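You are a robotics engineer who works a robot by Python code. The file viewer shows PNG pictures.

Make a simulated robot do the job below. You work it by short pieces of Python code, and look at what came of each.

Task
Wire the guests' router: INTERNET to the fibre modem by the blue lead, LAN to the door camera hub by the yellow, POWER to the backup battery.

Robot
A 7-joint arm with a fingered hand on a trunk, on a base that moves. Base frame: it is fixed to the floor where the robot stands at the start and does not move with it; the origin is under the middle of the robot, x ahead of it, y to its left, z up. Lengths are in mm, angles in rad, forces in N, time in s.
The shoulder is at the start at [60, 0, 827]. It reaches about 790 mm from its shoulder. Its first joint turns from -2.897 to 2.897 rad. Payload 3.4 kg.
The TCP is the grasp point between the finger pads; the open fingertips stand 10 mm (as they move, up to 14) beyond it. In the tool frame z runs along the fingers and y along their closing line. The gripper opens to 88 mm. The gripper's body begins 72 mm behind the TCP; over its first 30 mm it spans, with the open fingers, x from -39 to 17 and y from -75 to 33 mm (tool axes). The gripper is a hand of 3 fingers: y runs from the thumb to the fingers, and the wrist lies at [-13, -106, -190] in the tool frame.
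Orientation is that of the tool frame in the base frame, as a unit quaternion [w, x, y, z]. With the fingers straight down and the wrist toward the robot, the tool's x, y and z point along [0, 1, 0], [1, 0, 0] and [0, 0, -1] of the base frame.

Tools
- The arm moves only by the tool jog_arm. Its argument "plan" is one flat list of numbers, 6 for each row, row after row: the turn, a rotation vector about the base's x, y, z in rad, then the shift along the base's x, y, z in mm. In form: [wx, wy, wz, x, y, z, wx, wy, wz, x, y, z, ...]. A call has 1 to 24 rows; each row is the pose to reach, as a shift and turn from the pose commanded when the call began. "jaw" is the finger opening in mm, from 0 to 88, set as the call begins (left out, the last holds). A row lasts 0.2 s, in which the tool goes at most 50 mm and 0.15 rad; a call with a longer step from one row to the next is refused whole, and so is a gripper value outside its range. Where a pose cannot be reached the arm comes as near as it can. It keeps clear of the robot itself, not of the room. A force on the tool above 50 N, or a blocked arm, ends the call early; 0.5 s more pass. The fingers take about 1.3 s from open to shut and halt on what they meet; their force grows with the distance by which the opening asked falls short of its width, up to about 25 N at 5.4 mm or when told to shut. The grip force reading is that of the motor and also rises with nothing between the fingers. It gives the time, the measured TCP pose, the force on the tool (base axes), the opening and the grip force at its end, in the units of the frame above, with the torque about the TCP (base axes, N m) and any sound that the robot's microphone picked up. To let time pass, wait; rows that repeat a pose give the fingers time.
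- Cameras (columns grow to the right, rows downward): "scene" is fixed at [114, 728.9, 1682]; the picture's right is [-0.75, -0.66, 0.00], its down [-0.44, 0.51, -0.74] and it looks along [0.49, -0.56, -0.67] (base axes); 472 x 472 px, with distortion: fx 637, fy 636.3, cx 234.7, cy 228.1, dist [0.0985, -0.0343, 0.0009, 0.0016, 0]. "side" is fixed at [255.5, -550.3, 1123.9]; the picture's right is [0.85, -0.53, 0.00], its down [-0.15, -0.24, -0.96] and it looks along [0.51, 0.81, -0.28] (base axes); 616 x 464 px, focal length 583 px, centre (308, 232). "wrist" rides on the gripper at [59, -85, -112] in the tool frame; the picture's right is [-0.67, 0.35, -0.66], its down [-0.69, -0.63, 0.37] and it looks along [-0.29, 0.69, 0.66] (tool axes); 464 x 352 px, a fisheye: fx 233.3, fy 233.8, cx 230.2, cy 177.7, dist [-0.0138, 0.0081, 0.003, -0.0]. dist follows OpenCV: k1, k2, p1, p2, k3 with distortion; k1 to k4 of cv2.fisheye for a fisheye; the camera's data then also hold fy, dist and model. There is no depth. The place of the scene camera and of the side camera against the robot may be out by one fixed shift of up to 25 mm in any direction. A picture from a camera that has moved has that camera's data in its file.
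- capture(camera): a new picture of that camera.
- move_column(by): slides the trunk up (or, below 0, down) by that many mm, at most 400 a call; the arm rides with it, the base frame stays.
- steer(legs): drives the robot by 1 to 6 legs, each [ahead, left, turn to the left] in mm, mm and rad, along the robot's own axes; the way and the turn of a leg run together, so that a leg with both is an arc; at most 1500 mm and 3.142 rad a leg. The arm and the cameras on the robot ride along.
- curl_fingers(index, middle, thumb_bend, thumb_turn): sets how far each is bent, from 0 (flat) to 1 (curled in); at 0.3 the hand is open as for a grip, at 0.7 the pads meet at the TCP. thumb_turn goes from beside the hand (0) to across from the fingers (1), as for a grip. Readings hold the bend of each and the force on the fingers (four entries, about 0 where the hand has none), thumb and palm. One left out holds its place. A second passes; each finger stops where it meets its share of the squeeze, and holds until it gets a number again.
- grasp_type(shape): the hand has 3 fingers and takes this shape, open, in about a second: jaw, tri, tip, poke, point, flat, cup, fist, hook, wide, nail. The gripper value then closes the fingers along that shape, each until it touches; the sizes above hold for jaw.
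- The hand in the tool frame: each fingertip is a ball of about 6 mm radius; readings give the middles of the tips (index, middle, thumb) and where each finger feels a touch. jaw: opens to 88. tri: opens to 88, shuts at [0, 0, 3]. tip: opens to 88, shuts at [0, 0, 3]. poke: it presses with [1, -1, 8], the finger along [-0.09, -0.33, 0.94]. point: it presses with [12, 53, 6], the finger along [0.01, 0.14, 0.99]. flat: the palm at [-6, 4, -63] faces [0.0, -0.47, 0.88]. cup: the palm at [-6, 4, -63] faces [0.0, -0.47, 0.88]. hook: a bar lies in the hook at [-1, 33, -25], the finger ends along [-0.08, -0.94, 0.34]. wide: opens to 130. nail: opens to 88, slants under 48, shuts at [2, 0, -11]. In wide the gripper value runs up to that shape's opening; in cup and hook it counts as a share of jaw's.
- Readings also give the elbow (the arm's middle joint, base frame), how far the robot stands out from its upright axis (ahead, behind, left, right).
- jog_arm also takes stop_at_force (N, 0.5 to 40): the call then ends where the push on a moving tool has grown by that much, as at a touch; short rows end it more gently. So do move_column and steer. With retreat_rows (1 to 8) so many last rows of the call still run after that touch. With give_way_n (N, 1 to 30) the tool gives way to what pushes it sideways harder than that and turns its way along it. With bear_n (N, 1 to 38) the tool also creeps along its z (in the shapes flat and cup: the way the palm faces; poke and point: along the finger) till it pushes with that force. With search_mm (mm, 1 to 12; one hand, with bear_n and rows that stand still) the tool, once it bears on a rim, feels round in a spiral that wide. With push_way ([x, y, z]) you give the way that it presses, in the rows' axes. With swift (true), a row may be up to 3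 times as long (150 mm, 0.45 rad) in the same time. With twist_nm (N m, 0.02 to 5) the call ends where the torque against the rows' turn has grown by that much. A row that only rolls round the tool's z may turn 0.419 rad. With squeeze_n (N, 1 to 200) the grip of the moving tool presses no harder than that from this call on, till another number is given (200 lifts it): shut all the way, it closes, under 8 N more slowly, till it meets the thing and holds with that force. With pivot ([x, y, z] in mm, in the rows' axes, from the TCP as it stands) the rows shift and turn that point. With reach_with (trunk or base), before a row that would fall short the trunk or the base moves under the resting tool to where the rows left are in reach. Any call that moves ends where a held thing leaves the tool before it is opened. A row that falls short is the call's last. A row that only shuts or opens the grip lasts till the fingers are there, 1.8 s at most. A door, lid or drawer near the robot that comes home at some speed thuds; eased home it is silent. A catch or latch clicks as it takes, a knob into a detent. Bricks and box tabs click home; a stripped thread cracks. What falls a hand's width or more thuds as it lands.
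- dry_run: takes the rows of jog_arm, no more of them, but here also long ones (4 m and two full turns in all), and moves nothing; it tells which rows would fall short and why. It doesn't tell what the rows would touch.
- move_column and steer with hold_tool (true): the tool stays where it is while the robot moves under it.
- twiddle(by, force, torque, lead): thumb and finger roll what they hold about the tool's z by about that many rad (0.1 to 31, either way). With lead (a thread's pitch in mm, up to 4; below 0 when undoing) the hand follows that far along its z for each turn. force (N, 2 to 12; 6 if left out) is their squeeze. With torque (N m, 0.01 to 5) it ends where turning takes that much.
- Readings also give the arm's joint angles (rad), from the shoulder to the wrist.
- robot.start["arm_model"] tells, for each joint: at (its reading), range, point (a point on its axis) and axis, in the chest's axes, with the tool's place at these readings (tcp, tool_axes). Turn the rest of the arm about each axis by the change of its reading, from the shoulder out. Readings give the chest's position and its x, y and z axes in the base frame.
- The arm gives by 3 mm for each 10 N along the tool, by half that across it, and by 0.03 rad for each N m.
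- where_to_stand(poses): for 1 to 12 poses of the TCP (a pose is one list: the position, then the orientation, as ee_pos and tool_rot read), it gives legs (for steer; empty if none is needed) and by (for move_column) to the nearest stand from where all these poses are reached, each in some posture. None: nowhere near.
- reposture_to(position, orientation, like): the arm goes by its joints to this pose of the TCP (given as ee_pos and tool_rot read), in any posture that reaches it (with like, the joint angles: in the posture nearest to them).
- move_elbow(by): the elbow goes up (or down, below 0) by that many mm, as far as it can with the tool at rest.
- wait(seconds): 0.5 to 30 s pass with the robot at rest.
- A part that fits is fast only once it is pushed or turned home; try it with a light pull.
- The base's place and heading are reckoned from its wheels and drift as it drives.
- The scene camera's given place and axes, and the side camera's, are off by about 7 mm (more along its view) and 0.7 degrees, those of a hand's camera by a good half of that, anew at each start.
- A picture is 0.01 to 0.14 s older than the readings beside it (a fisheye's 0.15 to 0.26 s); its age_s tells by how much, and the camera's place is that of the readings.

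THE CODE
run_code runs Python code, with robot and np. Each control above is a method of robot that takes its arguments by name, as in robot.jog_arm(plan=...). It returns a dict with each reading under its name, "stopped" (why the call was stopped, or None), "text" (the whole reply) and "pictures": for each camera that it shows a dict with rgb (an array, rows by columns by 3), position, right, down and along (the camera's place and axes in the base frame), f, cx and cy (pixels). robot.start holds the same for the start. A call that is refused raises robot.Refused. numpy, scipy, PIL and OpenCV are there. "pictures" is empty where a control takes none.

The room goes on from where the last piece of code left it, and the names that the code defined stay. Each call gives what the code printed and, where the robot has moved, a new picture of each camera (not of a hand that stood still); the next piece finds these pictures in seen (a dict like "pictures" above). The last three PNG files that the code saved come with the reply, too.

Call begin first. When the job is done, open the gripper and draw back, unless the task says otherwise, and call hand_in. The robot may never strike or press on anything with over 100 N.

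Request:
begin()

```text
The code runs in /workdir/runs/start0.
t: 0.0
ee_pos: [429.4, 357.6, 947.3]
tool_rot: [-0.001, 0.708, 0.707, 0.0]
wrist_force: [1.1, -0.7, -0.3]
moment: [0.04, -0.01, 0.02]
grip_width: 87.3
gripper_force: 0.1
shape: jaw
bend: [0.3, 0.3, 0.3, 0.97]
finger forces: [0.1, 0.1, 0.0, 0.0, 0.0, 0.1]
fingertips: [[5.1, 48.8, 2.2], [-8.7, 49.8, 2.7], [-0.1, -49.9, 1.1]]
joint angles: [-1.428, 0.503, -0.859, 1.014, -0.044, 1.278, 0.735]
elbow: [107.1, 142.2, 1043.6]
trunk travel left (down, up): [-300.0, 290.0]
robot x, y, heading: [-0.6, -0.9, 0.004]
stands out: [493.0, 245.0, 436.0, 236.0]
chest position: [-0.1, 0.7, 826.8]
chest axes: [[1.0, 0.0, 0.0005], [0.0, 1.0, -0.0012], [-0.0005, 0.0012, 1.0]]
at 0 s; pictures: scene, wrist, side
```

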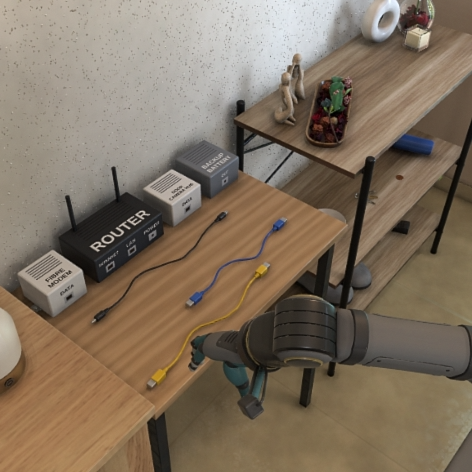

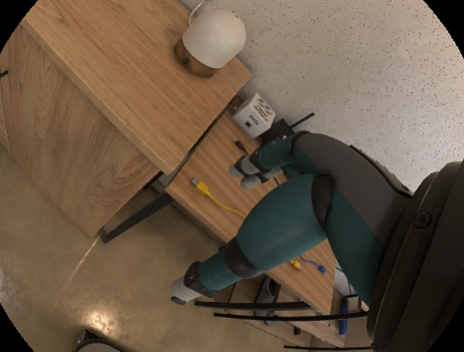

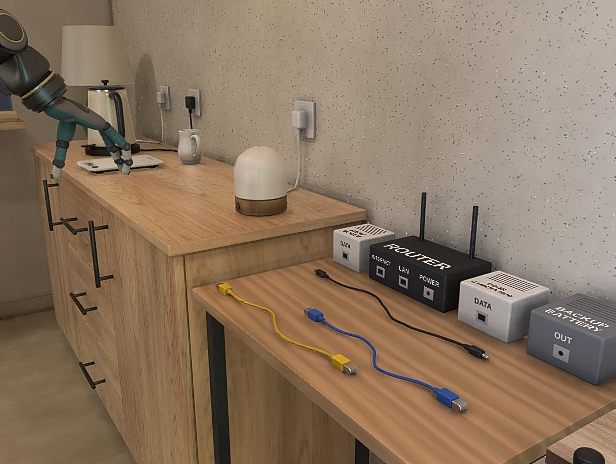

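```python
import numpy as np, cv2
from PIL import Image
s=robot.start
for k,v in s.items():
    if k!='pictures': print(k,v)
for k,v in s['pictures'].items():
    print(k,{a:b for a,b in v.items() if a!='rgb'})
def sv(name,img,box=None,sc=3):
    if box: img=img[box[1]:box[3],box[0]:box[2]]
    Image.fromarray(cv2.resize(np.asarray(img,np.uint8),None,fx=sc,fy=sc,interpolation=cv2.INTER_CUBIC)).save(name)
sv('a.png',s['pictures']['scene']['rgb'],(0,120,320,420),4)
sv('b.png',s['pictures']['side']['rgb'],(190,180,616,440),3)
```

```text
stopped None
text t: 0.0
ee_pos: [429.4, 357.6, 947.3]
tool_rot: [-0.001, 0.708, 0.707, 0.0]
wrist_force: [1.1, -0.7, -0.3]
moment: [0.04, -0.01, 0.02]
grip_width: 87.3
gripper_force: 0.1
shape: jaw
bend: [0.3, 0.3, 0.3, 0.97]
finger forces: [0.1, 0.1, 0.0, 0.0, 0.0, 0.1]
fingertips: [[5.1, 48.8, 2.2], [-8.7, 49.8, 2.7], [-0.1, -49.9, 1.1]]
joint angles: [-1.428, 0.503, -0.859, 1.014, -0.044, 1.278, 0.735]
elbow: [107.1, 142.2, 1043.6]
trunk travel left (down, up): [-300.0, 290.0]
robot x, y, heading: [-0.6, -0.9, 0.004]
stands out: [493.0, 245.0, 436.0, 236.0]
chest position: [-0.1, 0.7, 826.8]
chest axes: [[1.0, 0.0, 0.0005], [0.0, 1.0, -0.0012], [-0.0005, 0.0012, 1.0]]
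t 0.0
ee_pos [429.4, 357.6, 947.3]
tool_rot [-0.001, 0.708, 0.707, 0.0]
wrist_force [1.1, -0.7, -0.3]
moment [0.04, -0.01, 0.02]
grip_width 87.3
gripper_force 0.1
shape jaw
bend [0.3, 0.3, 0.3, 0.97]
finger forces [0.1, 0.1, 0.0, 0.0, 0.0, 0.1]
fingertips [[5.1, 48.8, 2.2], [-8.7, 49.8, 2.7], [-0.1, -49.9, 1.1]]
joint angles [-1.428, 0.503, -0.859, 1.014, -0.044, 1.278, 0.735]
elbow [107.1, 142.2, 1043.6]
trunk travel left (down, up) [-300.0, 290.0]
robot x, y, heading [-0.6, -0.9, 0.004]
stands out [493.0, 245.0, 436.0, 236.0]
chest position [-0.1, 0.7, 826.8]
chest axes [[1.0, 0.0, 0.0005], [0.0, 1.0, -0.0012], [-0.0005, 0.0012, 1.0]]
arm_model {'at': [-1.42785, 0.50178, -0.85888, 1.01351, -0.04311, 1.27723, 0.73426], 'range': [[-2.86234, 2.86234], [-1.46608, 2.05949], [-2.56563, 2.56563], [0.03491, 2.56563], [-2.86234, 2.86234], [-2.00713, 2.00713], [-3.00197, 3.00197]], 'point': [[60.3, -0.8, -153.2], [60.4, -1.0, 0.3], [65.8, 36.1, 68.9], [106.8, 138.4, 218.0], [167.5, 207.7, 268.8], [324.1, 343.1, 310.5], [366.2, 343.2, 254.5]], 'axis': [[-0.0005, 0.0012, -1.0], [-0.9898, 0.1425, 0.0006], [0.069, 0.4751, 0.8772], [-0.5523, 0.7505, -0.363], [0.7416, 0.6412, 0.1973], [-0.5353, 0.7429, -0.4019], [0.6016, 0.0014, -0.7988]], 'slides': [False, False, False, False, False, False, False], 'tcp': [430.0, 356.1, 120.6], 'tool_axes': [[-0.0002, 1.0, 0.0016], [1.0, 0.0002, -0.0003], [-0.0003, 0.0016, -1.0]]}
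scene {'position': array([ 114. ,  728.9, 1682. ]), 'right': array([-0.7536, -0.6573,  0.    ]), 'down': array([-0.4434,  0.5084, -0.7382]), 'along': array([ 0.4853, -0.5563, -0.6746]), 'f': 637.0, 'cx': 234.7, 'cy': 228.1, 'fy': 636.3, 'dist': array([ 0.0985, -0.0343,  0.0009,  0.0016,  0.    ]), 'model': 'radial', 'age_s': 0.025}
wrist {'position': array([ 342.8,  417.3, 1059.2]), 'right': array([ 0.3497, -0.6687,  0.6561]), 'down': array([-0.6277, -0.6872, -0.3657]), 'along': array([ 0.6955, -0.284 , -0.66  ]), 'f': 233.3, 'cx': 230.2, 'cy': 177.7, 'fy': 233.8, 'dist': array([-0.0138,  0.0081,  0.003 , -0.    ]), 'model': 'fisheye', 'age_s': 0.181}
side {'position': array([ 255.5, -550.3, 1123.9]), 'right': array([ 0.8474, -0.531 ,  0.    ]), 'down': array([-0.1505, -0.2403, -0.959 ]), 'along': array([ 0.5092,  0.8126, -0.2835]), 'f': 582.8, 'cx': 308.0, 'cy': 232.0, 'age_s': 0.023}
at 0 s; pictures: a.png, b.png
```

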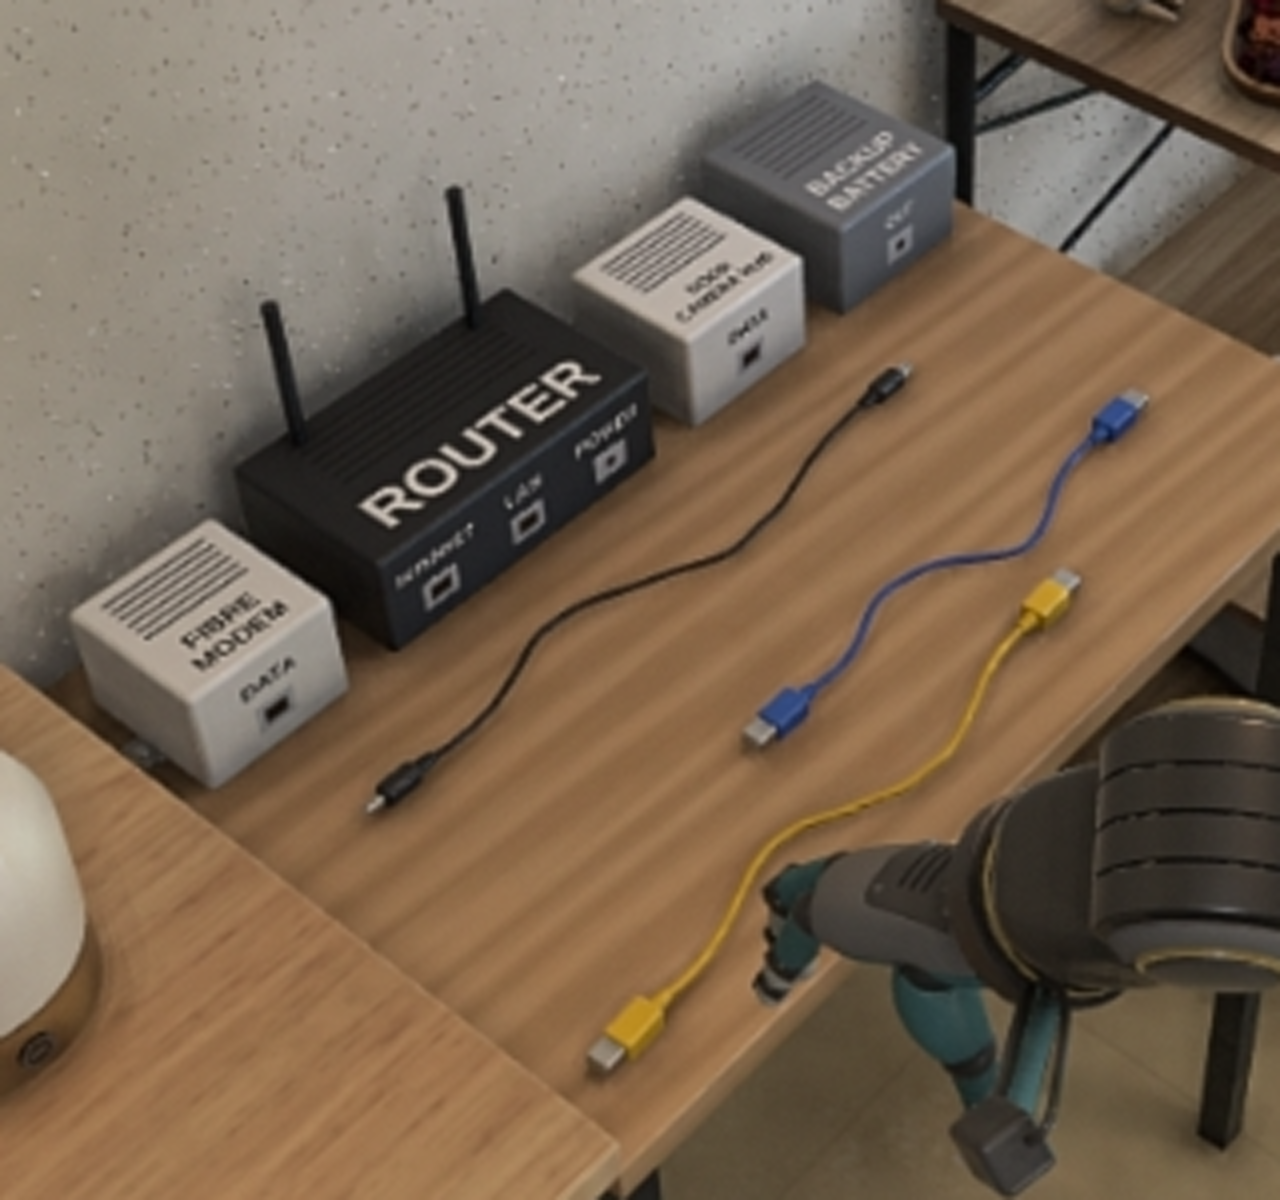

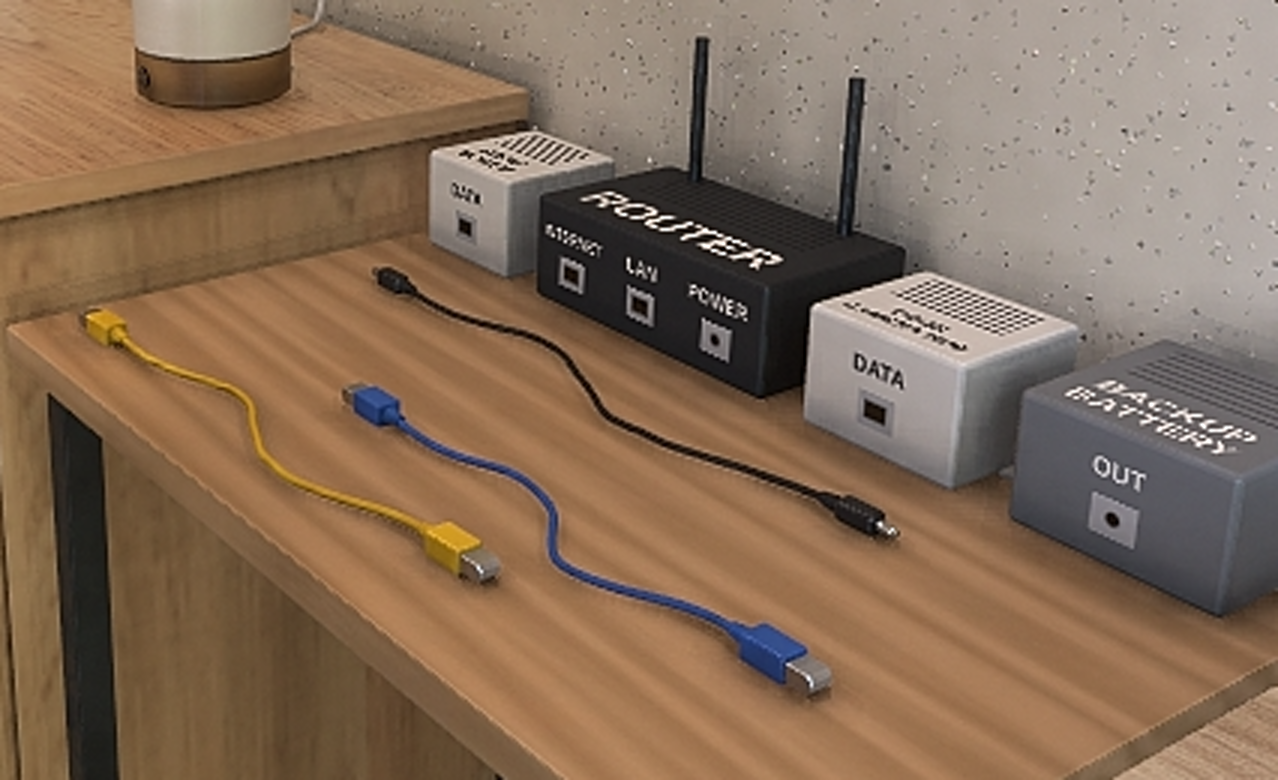

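```python
from scipy.spatial.transform import Rotation as Rot
np.set_printoptions(precision=2,suppress=True,linewidth=160)
def camR(c): 
    M=np.array([c['right'],c['down'],c['along']],float).T
    u,_,vt=np.linalg.svd(M); return u@vt
def Kof(c): return np.array([[c['f'],0,c['cx']],[0,c.get('fy',c['f']),c['cy']],[0,0,1.]])
def ray(c,uv):
    p=np.array(uv,float).reshape(-1,1,2)
    if c.get('model')=='fisheye': n=cv2.fisheye.undistortPoints(p,Kof(c),np.array(c['dist'],float))
    else: n=cv2.undistortPoints(p,Kof(c),np.array(c.get('dist',np.zeros(5)),float))
    n=n.reshape(2); d=camR(c)@np.array([n[0],n[1],1.]); return np.array(c['position'],float),d/np.linalg.norm(d)
def proj(c,P):
    P=np.array(P,float).reshape(-1,3); X=(P-np.array(c['position']))@camR(c)
    if c.get('model')=='fisheye':
        r=np.hypot(X[:,0],X[:,1]); th=np.arctan2(r,X[:,2]); k=c['dist']
        td=th*(1+k[0]*th**2+k[1]*th**4+k[2]*th**6+k[3]*th**8)
        return np.c_[c['cx']+c['f']*td*X[:,0]/np.maximum(r,1e-9),c['cy']+c['fy']*td*X[:,1]/np.maximum(r,1e-9)].squeeze()
    return cv2.projectPoints(X,np.zeros(3),np.zeros(3),Kof(c),np.array(c.get('dist',np.zeros(5)),float))[0].squeeze()
def tri(rays):
    A=np.zeros((3,3));b=np.zeros(3)
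    for o,d in rays:
        M=np.eye(3)-np.outer(d,d);A+=M;b+=M@o
    p=np.linalg.solve(A,b)
    return p,[round(float(np.linalg.norm(np.cross(p-o,d))),1) for o,d in rays]
def onpl(c,uv,ax,val):
    o,d=ray(c,uv); return o+d*(val-o[ax])/d[ax]
SC=s['pictures']['scene'];SD=s['pictures']['side']
def a2(u,v): return ((u+.5)/4-.5,(v+.5)/4-.5+120)
def b2(u,v): return ((u+.5)/3-.5+190,(v+.5)/3-.5+180)
pts={'modem':((277,709),(465,227)),'inet':((441,587),(571,275)),'lan':((528,522),(640,306)),'pow':((610,462),(714,340)),'hub':((751,355),(875,410)),'bat':((900,244),(1112,520)),
'yelL':((636,1022),(104,324)),'yelR':((1046,598),(452,545)),'bluL':((785,712),(375,402)),'bluR':((1115,416),(772,650)),'blkL':((404,781),(394,280)),'blkR':((886,384),(857,513)),
'tablecorner':((622,1190),(8,326)),'routerFRbot':((655,455),(762,397)),'routerFRtop':((648,372),(768,286)),'routerFLtop':((386,556),(540,197)),'ant1':((268,303),(702,38)),'ant2':((454,188),(857,79)),'hubFRb':((805,342),(950,488)),'modFLb':((212,787),(431,243)),'cab':((618,1150),(8,326))}
for k,(a,b) in pts.items():
    print(k,*tri([ray(SC,a2(*a)),ray(SD,b2(*b))]))
```

```text
modem [887.69 323.09 759.02] [0.7, 0.7]
inet [891.58 218.63 758.07] [1.0, 1.0]
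lan [893.82 158.45 757.67] [1.1, 1.1]
pow [895.42  99.07 757.16] [1.2, 1.2]
hub [899.13 -11.82 757.91] [1.4, 1.4]
bat [ 904.51 -142.29  755.42] [2.0, 2.0]
yelL [636.44 328.24 744.51] [2.6, 2.6]
yelR [663.45  14.24 741.86] [3.9, 3.9]
bluL [712.45 156.61 742.61] [1.8, 1.8]
bluR [ 724.66 -119.74  739.8 ] [3.5, 3.5]
blkL [820.72 304.72 741.53] [0.8, 0.8]
blkR [839.41 -57.77 739.36] [2.4, 2.4]
tablecorner [593.85 381.49 731.34] [1.8, 1.8]
routerFRbot [899.28  64.45 735.58] [1.2, 1.2]
routerFRtop [897.59  65.16 798.32] [0.2, 0.2]
routerFLtop [889.6  246.89 801.09] [2.4, 2.4]
ant1 [988.84 220.82 891.77] [0.6, 0.6]
ant2 [992.6  100.36 891.05] [0.9, 0.9]
hubFRb [902.67 -58.33 734.86] [2.1, 2.1]
modFLb [889.83 363.8  736.06] [1.4, 1.4]
cab [597.58 374.18 737.52] [5.3, 5.3]
at 0 s; pictures: none, as the robot has not moved
```

```python
print('cab corner',*tri([ray(SC,(154,407)),ray(SD,(169,250))]))
print('post',*tri([ray(SC,(370,159)),ray(SD,(587,455))]))
print('lamp btn',*tri([ray(SC,(9,382)),ray(SD,(238,206))]))
for z in (900,950): print('rear post',onpl(SC,(241,102),2,z))
print('table rr',onpl(SC,(348,225),2,735),onpl(SC,(241,171),2,735))
AM=s['arm_model']
J0=np.array(AM['at']);JP=np.array(AM['point']);JA=np.array(AM['axis']);JA/=np.linalg.norm(JA,axis=1)[:,None];JR=np.array(AM['range'])
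T0p=np.array(AM['tcp']);T0R=np.array(AM['tool_axes']).T
def fk(q,full=False):
    R=np.eye(3);t=np.zeros(3);P=[]
    for i in range(7):
        P.append(R@JP[i]+t)
        Ri=Rot.from_rotvec(JA[i]*(q[i]-J0[i])).as_matrix()
        t=t+R@(JP[i]-Ri@JP[i]);R=R@Ri
    return (R@T0p+t,R@T0R,np.array(P)) if full else (R@T0p+t,R@T0R)
def q2R(q): return Rot.from_quat([q[1],q[2],q[3],q[0]]).as_matrix()
def R2q(R): 
    q=Rot.from_matrix(R).as_quat(); return [float(q[3]),float(q[0]),float(q[1]),float(q[2])]
RD=np.array([[0,1,0],[1,0,0],[0,0,-1.]]).T
def Rz(a): return Rot.from_euler('z',a,degrees=True).as_matrix()
def Ry(a): return Rot.from_euler('y',a,degrees=True).as_matrix()
def Rx(a): return Rot.from_euler('x',a,degrees=True).as_matrix()
from scipy.optimize import least_squares
def ik(p,R,chest,q0):
    def f(q):
        pp,RR=fk(q); return np.r_[pp+chest-p,200*Rot.from_matrix(RR@R.T).as_rotvec(),0.5*(q-q0)]
    r=least_squares(f,np.clip(q0,JR[:,0]+.01,JR[:,1]-.01),bounds=(JR[:,0],JR[:,1]))
    return r.x,np.linalg.norm(r.fun[:6]),fk(r.x,True)[2]+chest
print(np.linalg.norm(JP[3]-JP[1]),np.linalg.norm(JP[5]-JP[3]))
for chest in ([250,200,900],[300,200,950]):
  for n,p,R in [('bL',(712,157,745),RD),('bR',(725,-120,745),RD),('kL',(820,305,745),RD),('modem',(860,323,758),Ry(-15)@Rz(-90)@RD),('inet',(860,219,758),Ry(-15)@Rz(90)@RD)]:
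    q,e,P=ik(np.array(p),R,np.array(chest),J0);print(chest,n,q,round(e,1),P[3],P[5])
print(robot.where_to_stand(poses=[[712,157,745]+R2q(RD),[860,323,758]+R2q(Ry(-15)@Rz(-90)@RD),[860,219,758]+R2q(Ry(-15)@Rz(90)@RD),[725,-50,745]+R2q(RD)]))
```

```text
cab corner [565.74 399.1  805.9 ] [2.3, 2.3]
post [ 645.48 -339.85  831.61] [3.0, 3.0]
lamp btn [756.49 523.15 832.49] [0.2, 0.2]
rear post [ 950.26 -251.84  900.  ]
rear post [ 896.79 -189.14  950.  ]
table rr [ 613.48 -224.11  735.  ] [ 919.67 -218.11  735.  ]
262.6377924061958 312.53420612790535
[250, 200, 900] bL [-0.87  0.34 -1.11  2.29  1.53  0.37 -1.51] 0.0 [ 399.14  255.86 1140.86] [605.98 144.28 934.85]
[250, 200, 900] bR [ 0.29  0.77 -0.73  1.57  1.35  0.92 -1.63] 0.0 [ 494.96  120.43 1069.8 ] [ 618.97 -132.71  934.83]
[250, 200, 900] kL [-0.54  0.54 -0.38  1.77  0.11  0.23  0.17] 0.0 [ 454.59  270.6  1107.79] [714.03 292.3  934.88]
[250, 200, 900] modem [-0.86  1.2  -0.99  0.94  0.21  1.28  1.94] 0.0 [494.49 369.38 978.11] [798.67 428.99 938.13]
[250, 200, 900] inet [ 0.05  0.89 -0.21  1.11  0.92  1.21 -2.2 ] 0.0 [ 532.95  181.15 1038.55] [823.13 112.95 944.64]
[300, 200, 950] bL [-1.18  1.2  -1.45  2.49  2.13  1.1  -1.56] 0.0 [ 484.5   411.9  1041.13] [605.97 144.29 934.84]
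[300, 200, 950] bR [ 0.22  0.87 -0.88  1.75  1.61  1.01 -1.91] 0.0 [ 562.73  125.98 1100.94] [ 618.96 -132.7   934.83]
[300, 200, 950] kL [-0.61  0.53 -0.39  2.01 -0.2   0.02  0.53] 0.0 [ 497.48  278.33 1159.79] [714.04 292.32 934.89]
[300, 200, 950] modem [-1.09  1.19 -1.04  1.31  0.28  1.07  1.97] 0.0 [ 501.7  404.6 1032.4] [798.67 428.99 938.13]
[300, 200, 950] inet [-0.04  0.8  -0.31  1.47  1.08  1.1  -2.46] 0.0 [ 570.31  196.9  1108.08] [823.12 112.95 944.63]
{'stopped': None, 'text': 'legs: [[300.0, 150.0, 0.0]]\nby: 100.0', 'legs': [[300.0, 150.0, 0.0]], 'by': 100.0, 'pictures': {}}
at 0 s; pictures: scene, wrist, side
```

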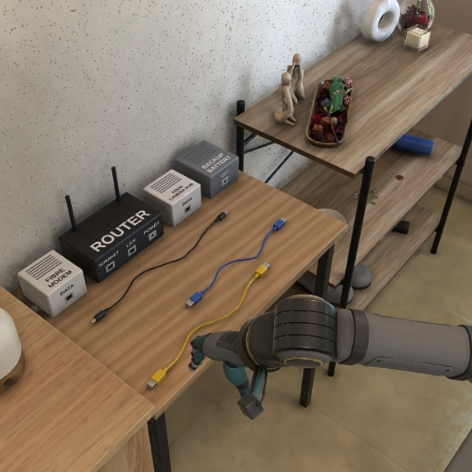

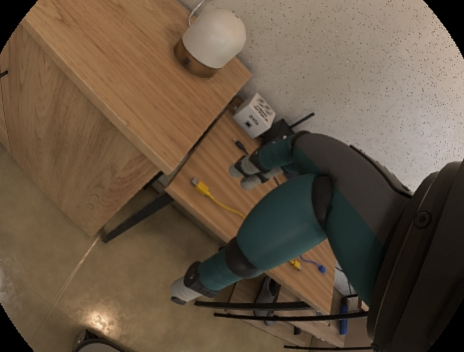

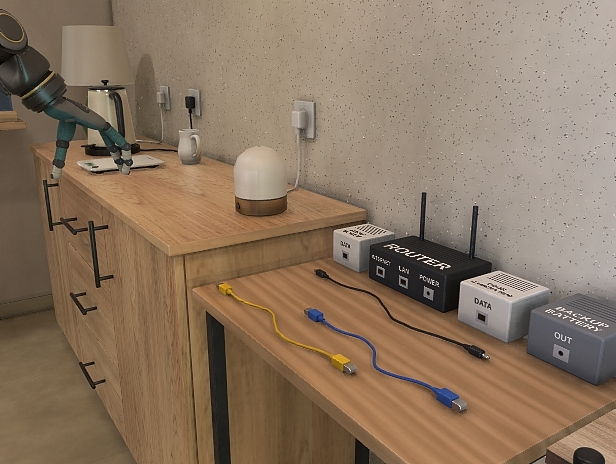

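```python
ST={'r':robot.start}
LOG=[]
def upd(r):
    if 'ee_pos' in r: ST['r']=r
    return r
def pos(): return np.array(ST['r']['ee_pos'],float)
def rot(): return q2R(ST['r']['tool_rot'])
def show(r,tag=''):
    print(tag,'t',r['t'],'p',r['ee_pos'],'F',r['wrist_force'],'M',r['moment'],'w',r['grip_width'],'gf',r['gripper_force'],'q',np.round(r['joint angles'],2),'STOP' if r['stopped'] else '',r['stopped'] or '')
    ex=[l for l in r['text'].split('\n') if l.split(':')[0] not in ('t','ee_pos','tool_rot','wrist_force','moment','grip_width','gripper_force','shape','bend','finger forces','fingertips','joint angles','elbow','trunk travel left (down, up)','robot x, y, heading','stands out','chest position','chest axes')]
    if ex: print('   ',' | '.join(ex))
def rows_to(dp,dw,step=35,astep=0.12,n=None):
    dp=np.array(dp,float);dw=np.array(dw,float)
    n=n or max(1,int(np.ceil(max(np.linalg.norm(dp)/step,np.linalg.norm(dw)/astep))))
    return [list(dw*(i+1)/n)+list(dp*(i+1)/n) for i in range(n)]
def flat(rows): return [float(x) for r in rows for x in r]
def rel(dp=(0,0,0),dw=(0,0,0),step=35,astep=0.12,hold=0,v=True,**kw):
    dp=np.array(dp,float);dw=np.array(dw,float)
    n=max(1,int(np.ceil(max(np.linalg.norm(dp)/step,np.linalg.norm(dw)/astep))))
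    k=int(np.ceil(n/(24-hold)))
    for i in range(k):
        rows=rows_to(dp/k,dw/k,step,astep)
        if i==k-1: rows+= [rows[-1]]*hold
        r=upd(robot.jog_arm(plan=flat(rows),**kw))
        if r['stopped']: break
    if v or r['stopped']: show(r)
    return r
def goto(p=None,R=None,**kw):
    dp=np.zeros(3) if p is None else np.array(p,float)-pos()
    dw=np.zeros(3) if R is None else Rot.from_matrix(R@rot().T).as_rotvec()
    return rel(dp,dw,**kw)
r=goto((450,130,950),RD)
print(r['stands out'],r['pictures'].keys())
r=upd(robot.move_column(by=70));show(r)
r=upd(robot.steer(legs=[[260,150,0]]));show(r);print(r['text'])
```

```text
t 2.1 p [448.5, 129.7, 950.1] F [0.1, -0.6, -0.4] M [0.01, -0.01, -0.01] w 87.4 gf 0.1 q [-1.55 -0.27 -0.95  1.66 -0.61  1.12  0.68]  
    joints allow a turn about the tool's z of: [1.571, -2.094]
[514.0, 245.0, 237.0, 237.0] dict_keys([])
 t 3.6 p [449.9, 130.1, 1020.0] F [0.1, -0.1, 0.5] M [-0.01, 0.03, -0.01] w 87.4 gf 0.1 q [-1.56 -0.27 -0.96  1.64 -0.61  1.13  0.68]  
 t 5.7 p [711.9, 283.3, 1021.1] F [-0.9, 0.6, 0.1] M [-0.03, -0.01, 0.02] w 87.4 gf 0.1 q [-1.56 -0.27 -0.96  1.64 -0.61  1.13  0.67]  
t: 5.7
ee_pos: [711.9, 283.3, 1021.1]
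tool_rot: [0.002, 0.703, 0.711, 0.001]
wrist_force: [-0.9, 0.6, 0.1]
moment: [-0.03, -0.01, 0.02]
grip_width: 87.4
gripper_force: 0.1
shape: jaw
bend: [0.3, 0.3, 0.3, 0.97]
finger forces: [0.0, 0.0, 0.0, 0.1, 0.0, 0.1]
fingertips: [[5.1, 48.8, 2.2], [-8.7, 49.8, 2.7], [-0.1, -49.9, 1.1]]
joint angles: [-1.56, -0.271, -0.955, 1.642, -0.609, 1.131, 0.674]
elbow: [351.7, 98.4, 1150.0]
trunk travel left (down, up): [-367.0, 223.0]
robot x, y, heading: [261.6, 146.4, 0.014]
stands out: [513.0, 271.0, 275.0, 274.0]
chest position: [262.1, 147.4, 893.7]
chest axes: [[0.9999, 0.0119, 0.0008], [-0.0119, 0.9999, -0.0004], [-0.0008, 0.0004, 1.0]]
at 6 s; pictures: scene, wrist, side
```

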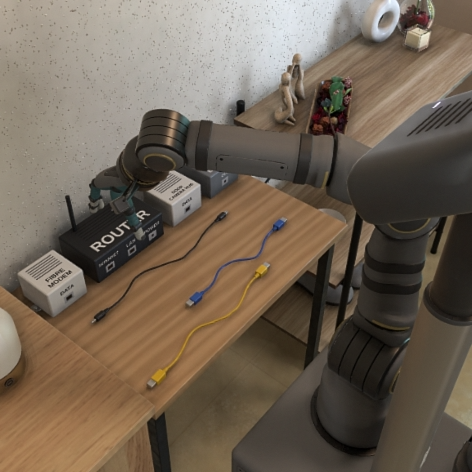

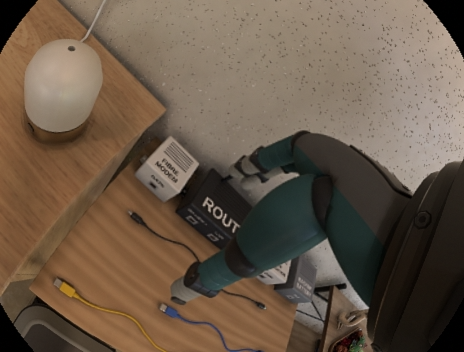

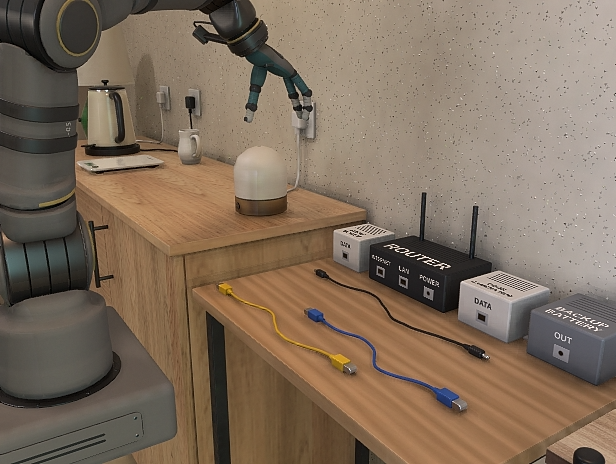

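```python
V=[]
def snap(cam='wrist',wait=True):
    if wait: upd(robot.wait(seconds=0.5))
    r=robot.capture(camera=cam); upd(r)
    c=dict(r['pictures'][cam]); c['p']=pos();c['R']=rot();c['w']=ST['r']['grip_width']
    if cam=='wrist': V.append(c)
    return c
r=goto((780,290,830),RD,jaw=40)
c=snap(); print({k:v for k,v in c.items() if k!='rgb'})
print(c['R'].T@(c['position']-c['p']), c['R'].T@camR(c))
sv('a.png',c['rgb'],None,3)
r=goto((700,150,810),RD)
c=snap();sv('b.png',c['rgb'],None,3)
print(c['R'].T@(c['position']-c['p']), c['R'].T@camR(c))
```

```text
t 7.9 p [779.3, 290.7, 829.0] F [-0.3, 0.7, 0.0] M [0.03, 0.02, 0.01] w 39.4 gf 0.1 q [-1.19  0.34 -0.98  1.88  0.17  0.46  0.21]  
    joints allow a turn about the tool's z of: [1.92, -2.443]
{'position': array([694.4, 349.3, 942.5]), 'right': array([ 0.35, -0.67,  0.66]), 'down': array([-0.63, -0.69, -0.36]), 'along': array([ 0.69, -0.28, -0.66]), 'f': 233.3, 'cx': 230.2, 'cy': 177.7, 'fy': 233.8, 'dist': array([-0.01,  0.01,  0.  , -0.  ]), 'model': 'fisheye', 'age_s': 0.181, 'p': array([779.7, 290.6, 829.4]), 'R': array([[-0.,  1., -0.],
       [ 1.,  0., -0.],
       [-0., -0., -1.]]), 'w': 39.4}
[  58.46  -85.61 -112.99] [[-0.67 -0.69 -0.28]
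 [ 0.35 -0.63  0.7 ]
 [-0.66  0.37  0.66]]
 t 10.6 p [701.4, 145.9, 811.2] F [0.3, -0.9, 0.4] M [-0.01, 0.0, -0.01] w 39.4 gf 0.0 q [-1.14 -0.3  -1.12  2.32 -0.7   0.37  0.54]  
    joints allow a turn about the tool's z of: [3.491, -3.491]
[  58.34  -85.44 -112.39] [[-0.67 -0.68 -0.28]
 [ 0.35 -0.63  0.69]
 [-0.65  0.37  0.66]]
at 11 s; pictures: scene, wrist, side, a.png, b.png
```

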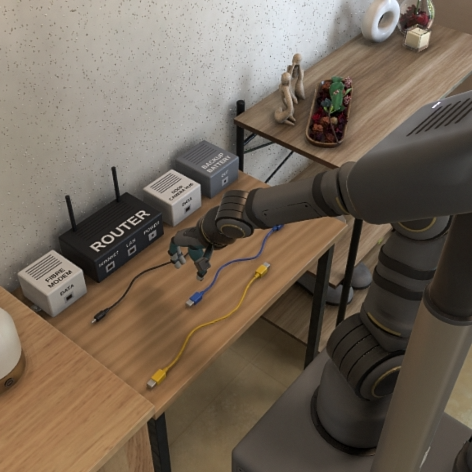

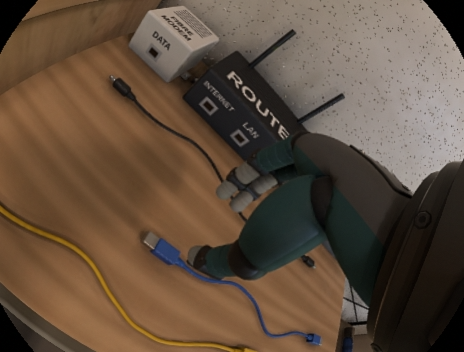

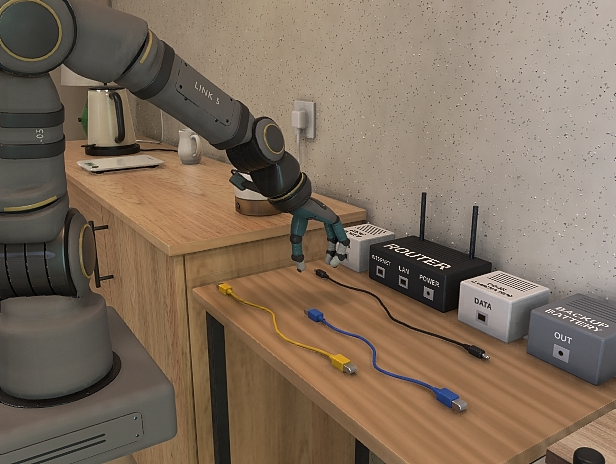

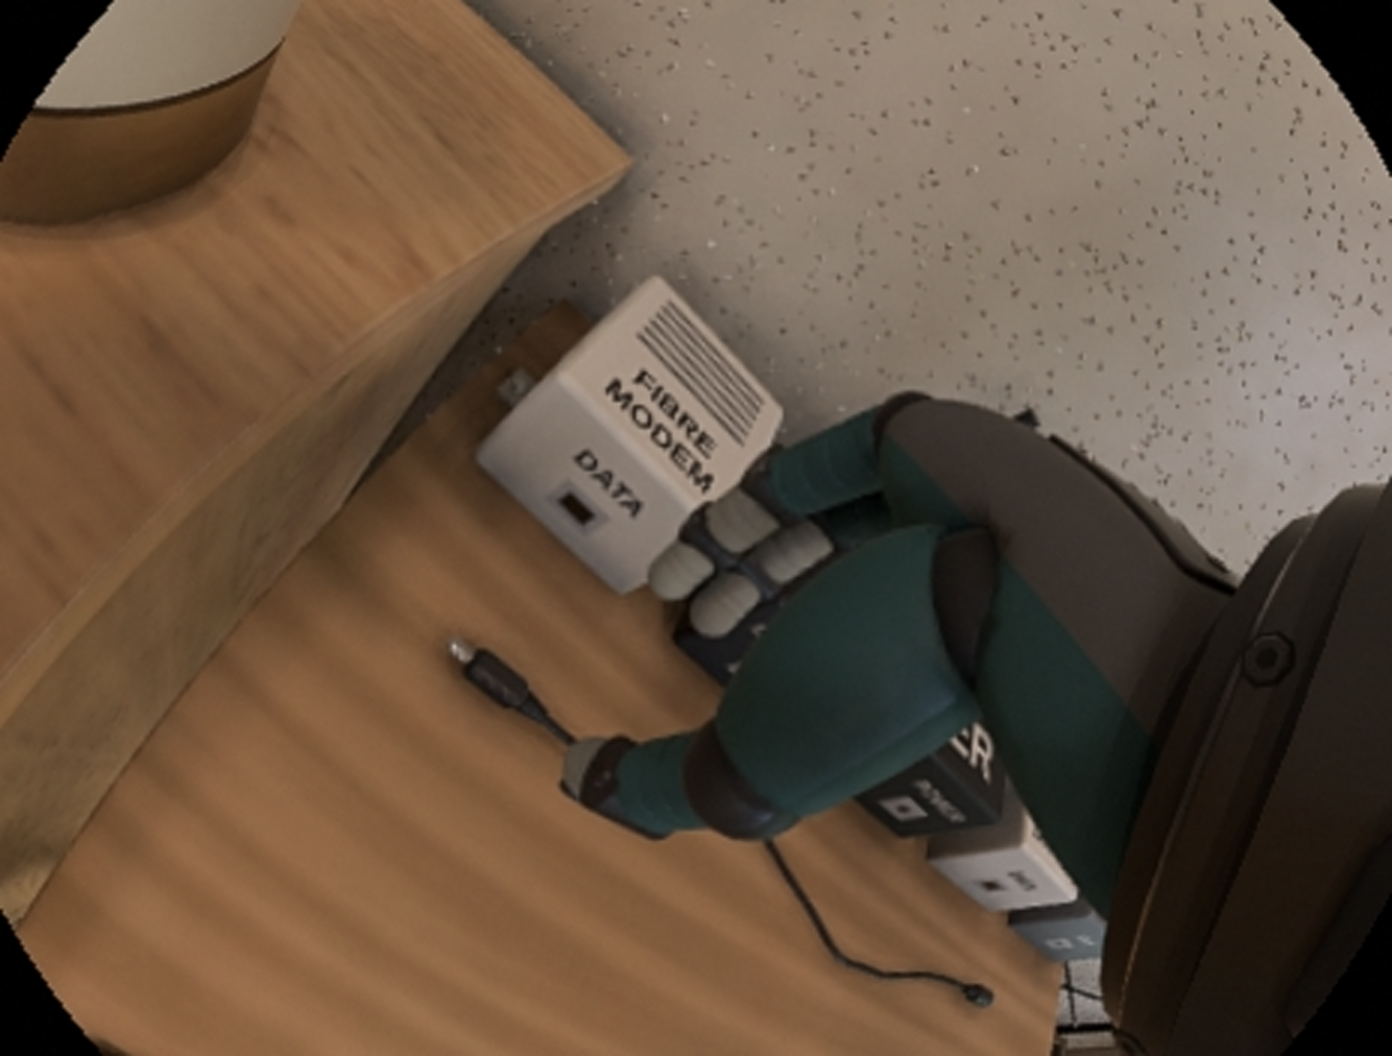

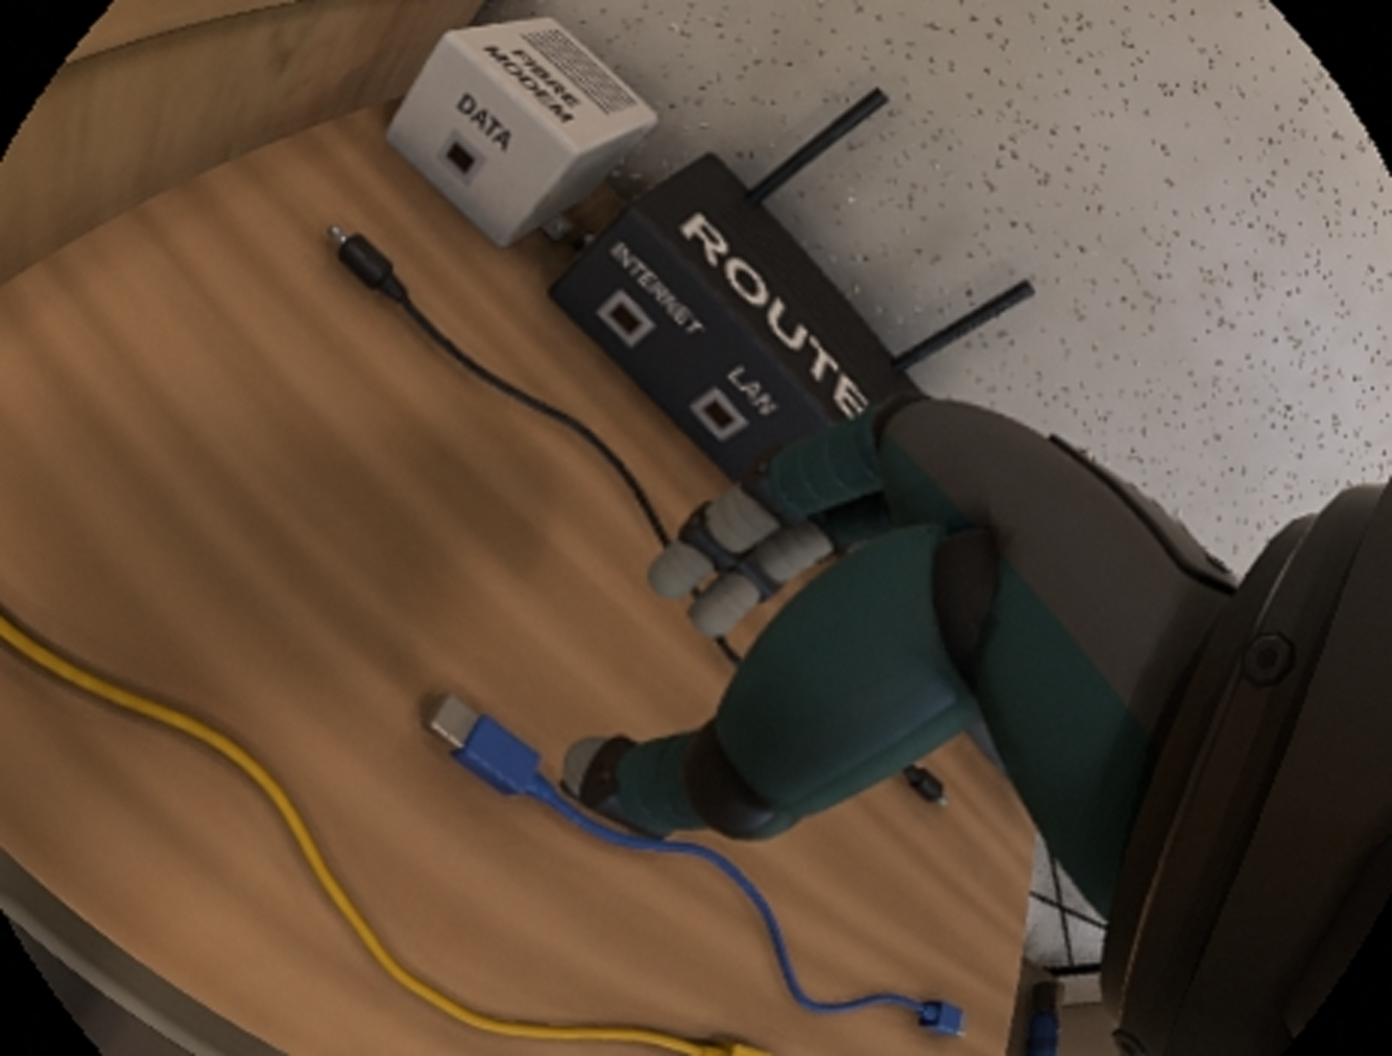

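```python
views=[((790,230,800),Rz(30)@RD),((810,260,810),Rz(60)@RD),((810,180,800),Ry(-15)@Rz(85)@RD),((800,80,800),Ry(-25)@Rz(50)@RD),((790,80,800),Ry(-25)@RD),((800,180,810),Ry(-20)@Rz(-35)@RD),((780,230,830),Ry(-10)@Rz(-70)@RD),((760,180,860),Rx(15)@Rz(-20)@RD),((800,130,830),Rx(-15)@Ry(10)@Rz(20)@RD),((800,-30,800),Rz(20)@RD),((800,-130,820),Ry(-10)@Rz(30)@RD)]
for p,R in views:
    r=goto(p,R)
    if r['stopped']: break
    snap()
ims=[v['rgb'] for v in V]
while len(ims)%4: ims.append(ims[0]*0)
sv('a.png',np.vstack([np.hstack(ims[i:i+4]) for i in range(0,len(ims),4)]),None,1)
```

```text
t 12.6 p [791.6, 231.9, 798.6] F [-0.5, 0.3, -0.6] M [-0.01, 0.02, 0.02] w 39.4 gf 0.1 q [-2.17 -0.66 -1.88  1.88 -0.74  0.5   0.07]  
    joints allow a turn about the tool's z of: [2.094, -1.92]
 t 14.6 p [808.2, 261.3, 810.3] F [0.3, -0.7, 0.0] M [-0.02, 0.0, 0.01] w 39.4 gf 0.0 q [-2.29 -1.04 -1.73  1.56 -0.72  0.86 -0.54]  
    joints allow a turn about the tool's z of: [2.269, -1.047]
 t 16.7 p [809.6, 179.2, 801.0] F [-0.7, -0.1, -0.5] M [-0.04, 0.01, 0.01] w 39.4 gf 0.0 q [-2.08 -1.25 -1.58  1.55 -0.76  1.03 -1.22]  
    joints allow a turn about the tool's z of: [1.222, -1.92]
 t 19.0 p [798.9, 81.7, 798.5] F [-0.1, 0.2, -0.4] M [0.0, -0.01, 0.0] w 39.4 gf 0.1 q [-1.61 -1.13 -1.65  1.94 -0.7   0.43 -0.96]  
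    joints allow a turn about the tool's z of: [6.283, -2.618]
 t 21.5 p [790.7, 79.8, 800.5] F [-0.3, -0.1, -0.3] M [0.01, 0.01, 0.02] w 39.4 gf 0.1 q [-1.75 -0.39 -1.97  2.28 -0.08 -0.34 -0.35]  
    joints allow a turn about the tool's z of: [6.109, -3.665]
 t 23.7 p [797.4, 179.7, 811.5] F [-1.1, 0.3, 0.2] M [0.02, -0.01, 0.04] w 39.4 gf 0.1 q [-2.4  -0.35 -2.07  2.14  1.41 -0.79 -0.91]  
    joints allow a turn about the tool's z of: [5.236, -4.363]
 t 26.0 p [780.4, 228.6, 830.2] F [-0.6, -0.2, -0.4] M [0.01, 0.01, -0.02] w 39.4 gf 0.1 q [-2.71 -0.66 -2.01  1.69  1.84 -1.51 -0.85]  
    joints allow a turn about the tool's z of: [0.698, -1.92]
 t 28.5 p [762.6, 180.1, 860.2] F [-0.2, 0.5, 0.1] M [-0.03, 0.01, 0.03] w 39.4 gf 0.1 q [-1.8  -0.76 -1.41  1.99  1.94 -0.92 -1.88]  
    joints allow a turn about the tool's z of: [1.92, -0.873]
 t 31.1 p [797.0, 129.2, 830.1] F [-0.6, -0.1, 0.0] M [0.02, -0.03, -0.03] w 39.4 gf 0.0 q [-2.12 -0.96 -1.61  1.64  1.89 -1.17 -2.86]  
    joints allow a turn about the tool's z of: [1.745, 0.0]
 t 33.5 p [798.9, 48.9, 816.0] F [0.7, -0.4, 0.3] M [-0.03, -0.01, 0.0] w 39.4 gf 0.0 q [-1.89 -1.44 -1.3   1.69  1.58 -1.3  -3.01]  
    out of reach, approached as far as the arm can: row 3 (row 3: joint 2, 7 at its end (1 is at the shoulder); short by 13.0 mm and 0.017 rad) | joints allow a turn about the tool's z of: [2.443, 0.0]
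 t 34.5 p [797.3, 46.1, 814.4] F [-0.7, 0.7, -0.5] M [0.03, -0.01, 0.0] w 39.4 gf 0.0 q [-1.88 -1.45 -1.3   1.7   1.58 -1.3  -3.02]  
    out of reach, approached as far as the arm can: row 1 (row 1: joint 2, 7 at its end (1 is at the shoulder); short by 28.0 mm and 0.052 rad) | joints allow a turn about the tool's z of: [2.443, 0.0]
at 35 s; pictures: scene, wrist, side, a.png
```

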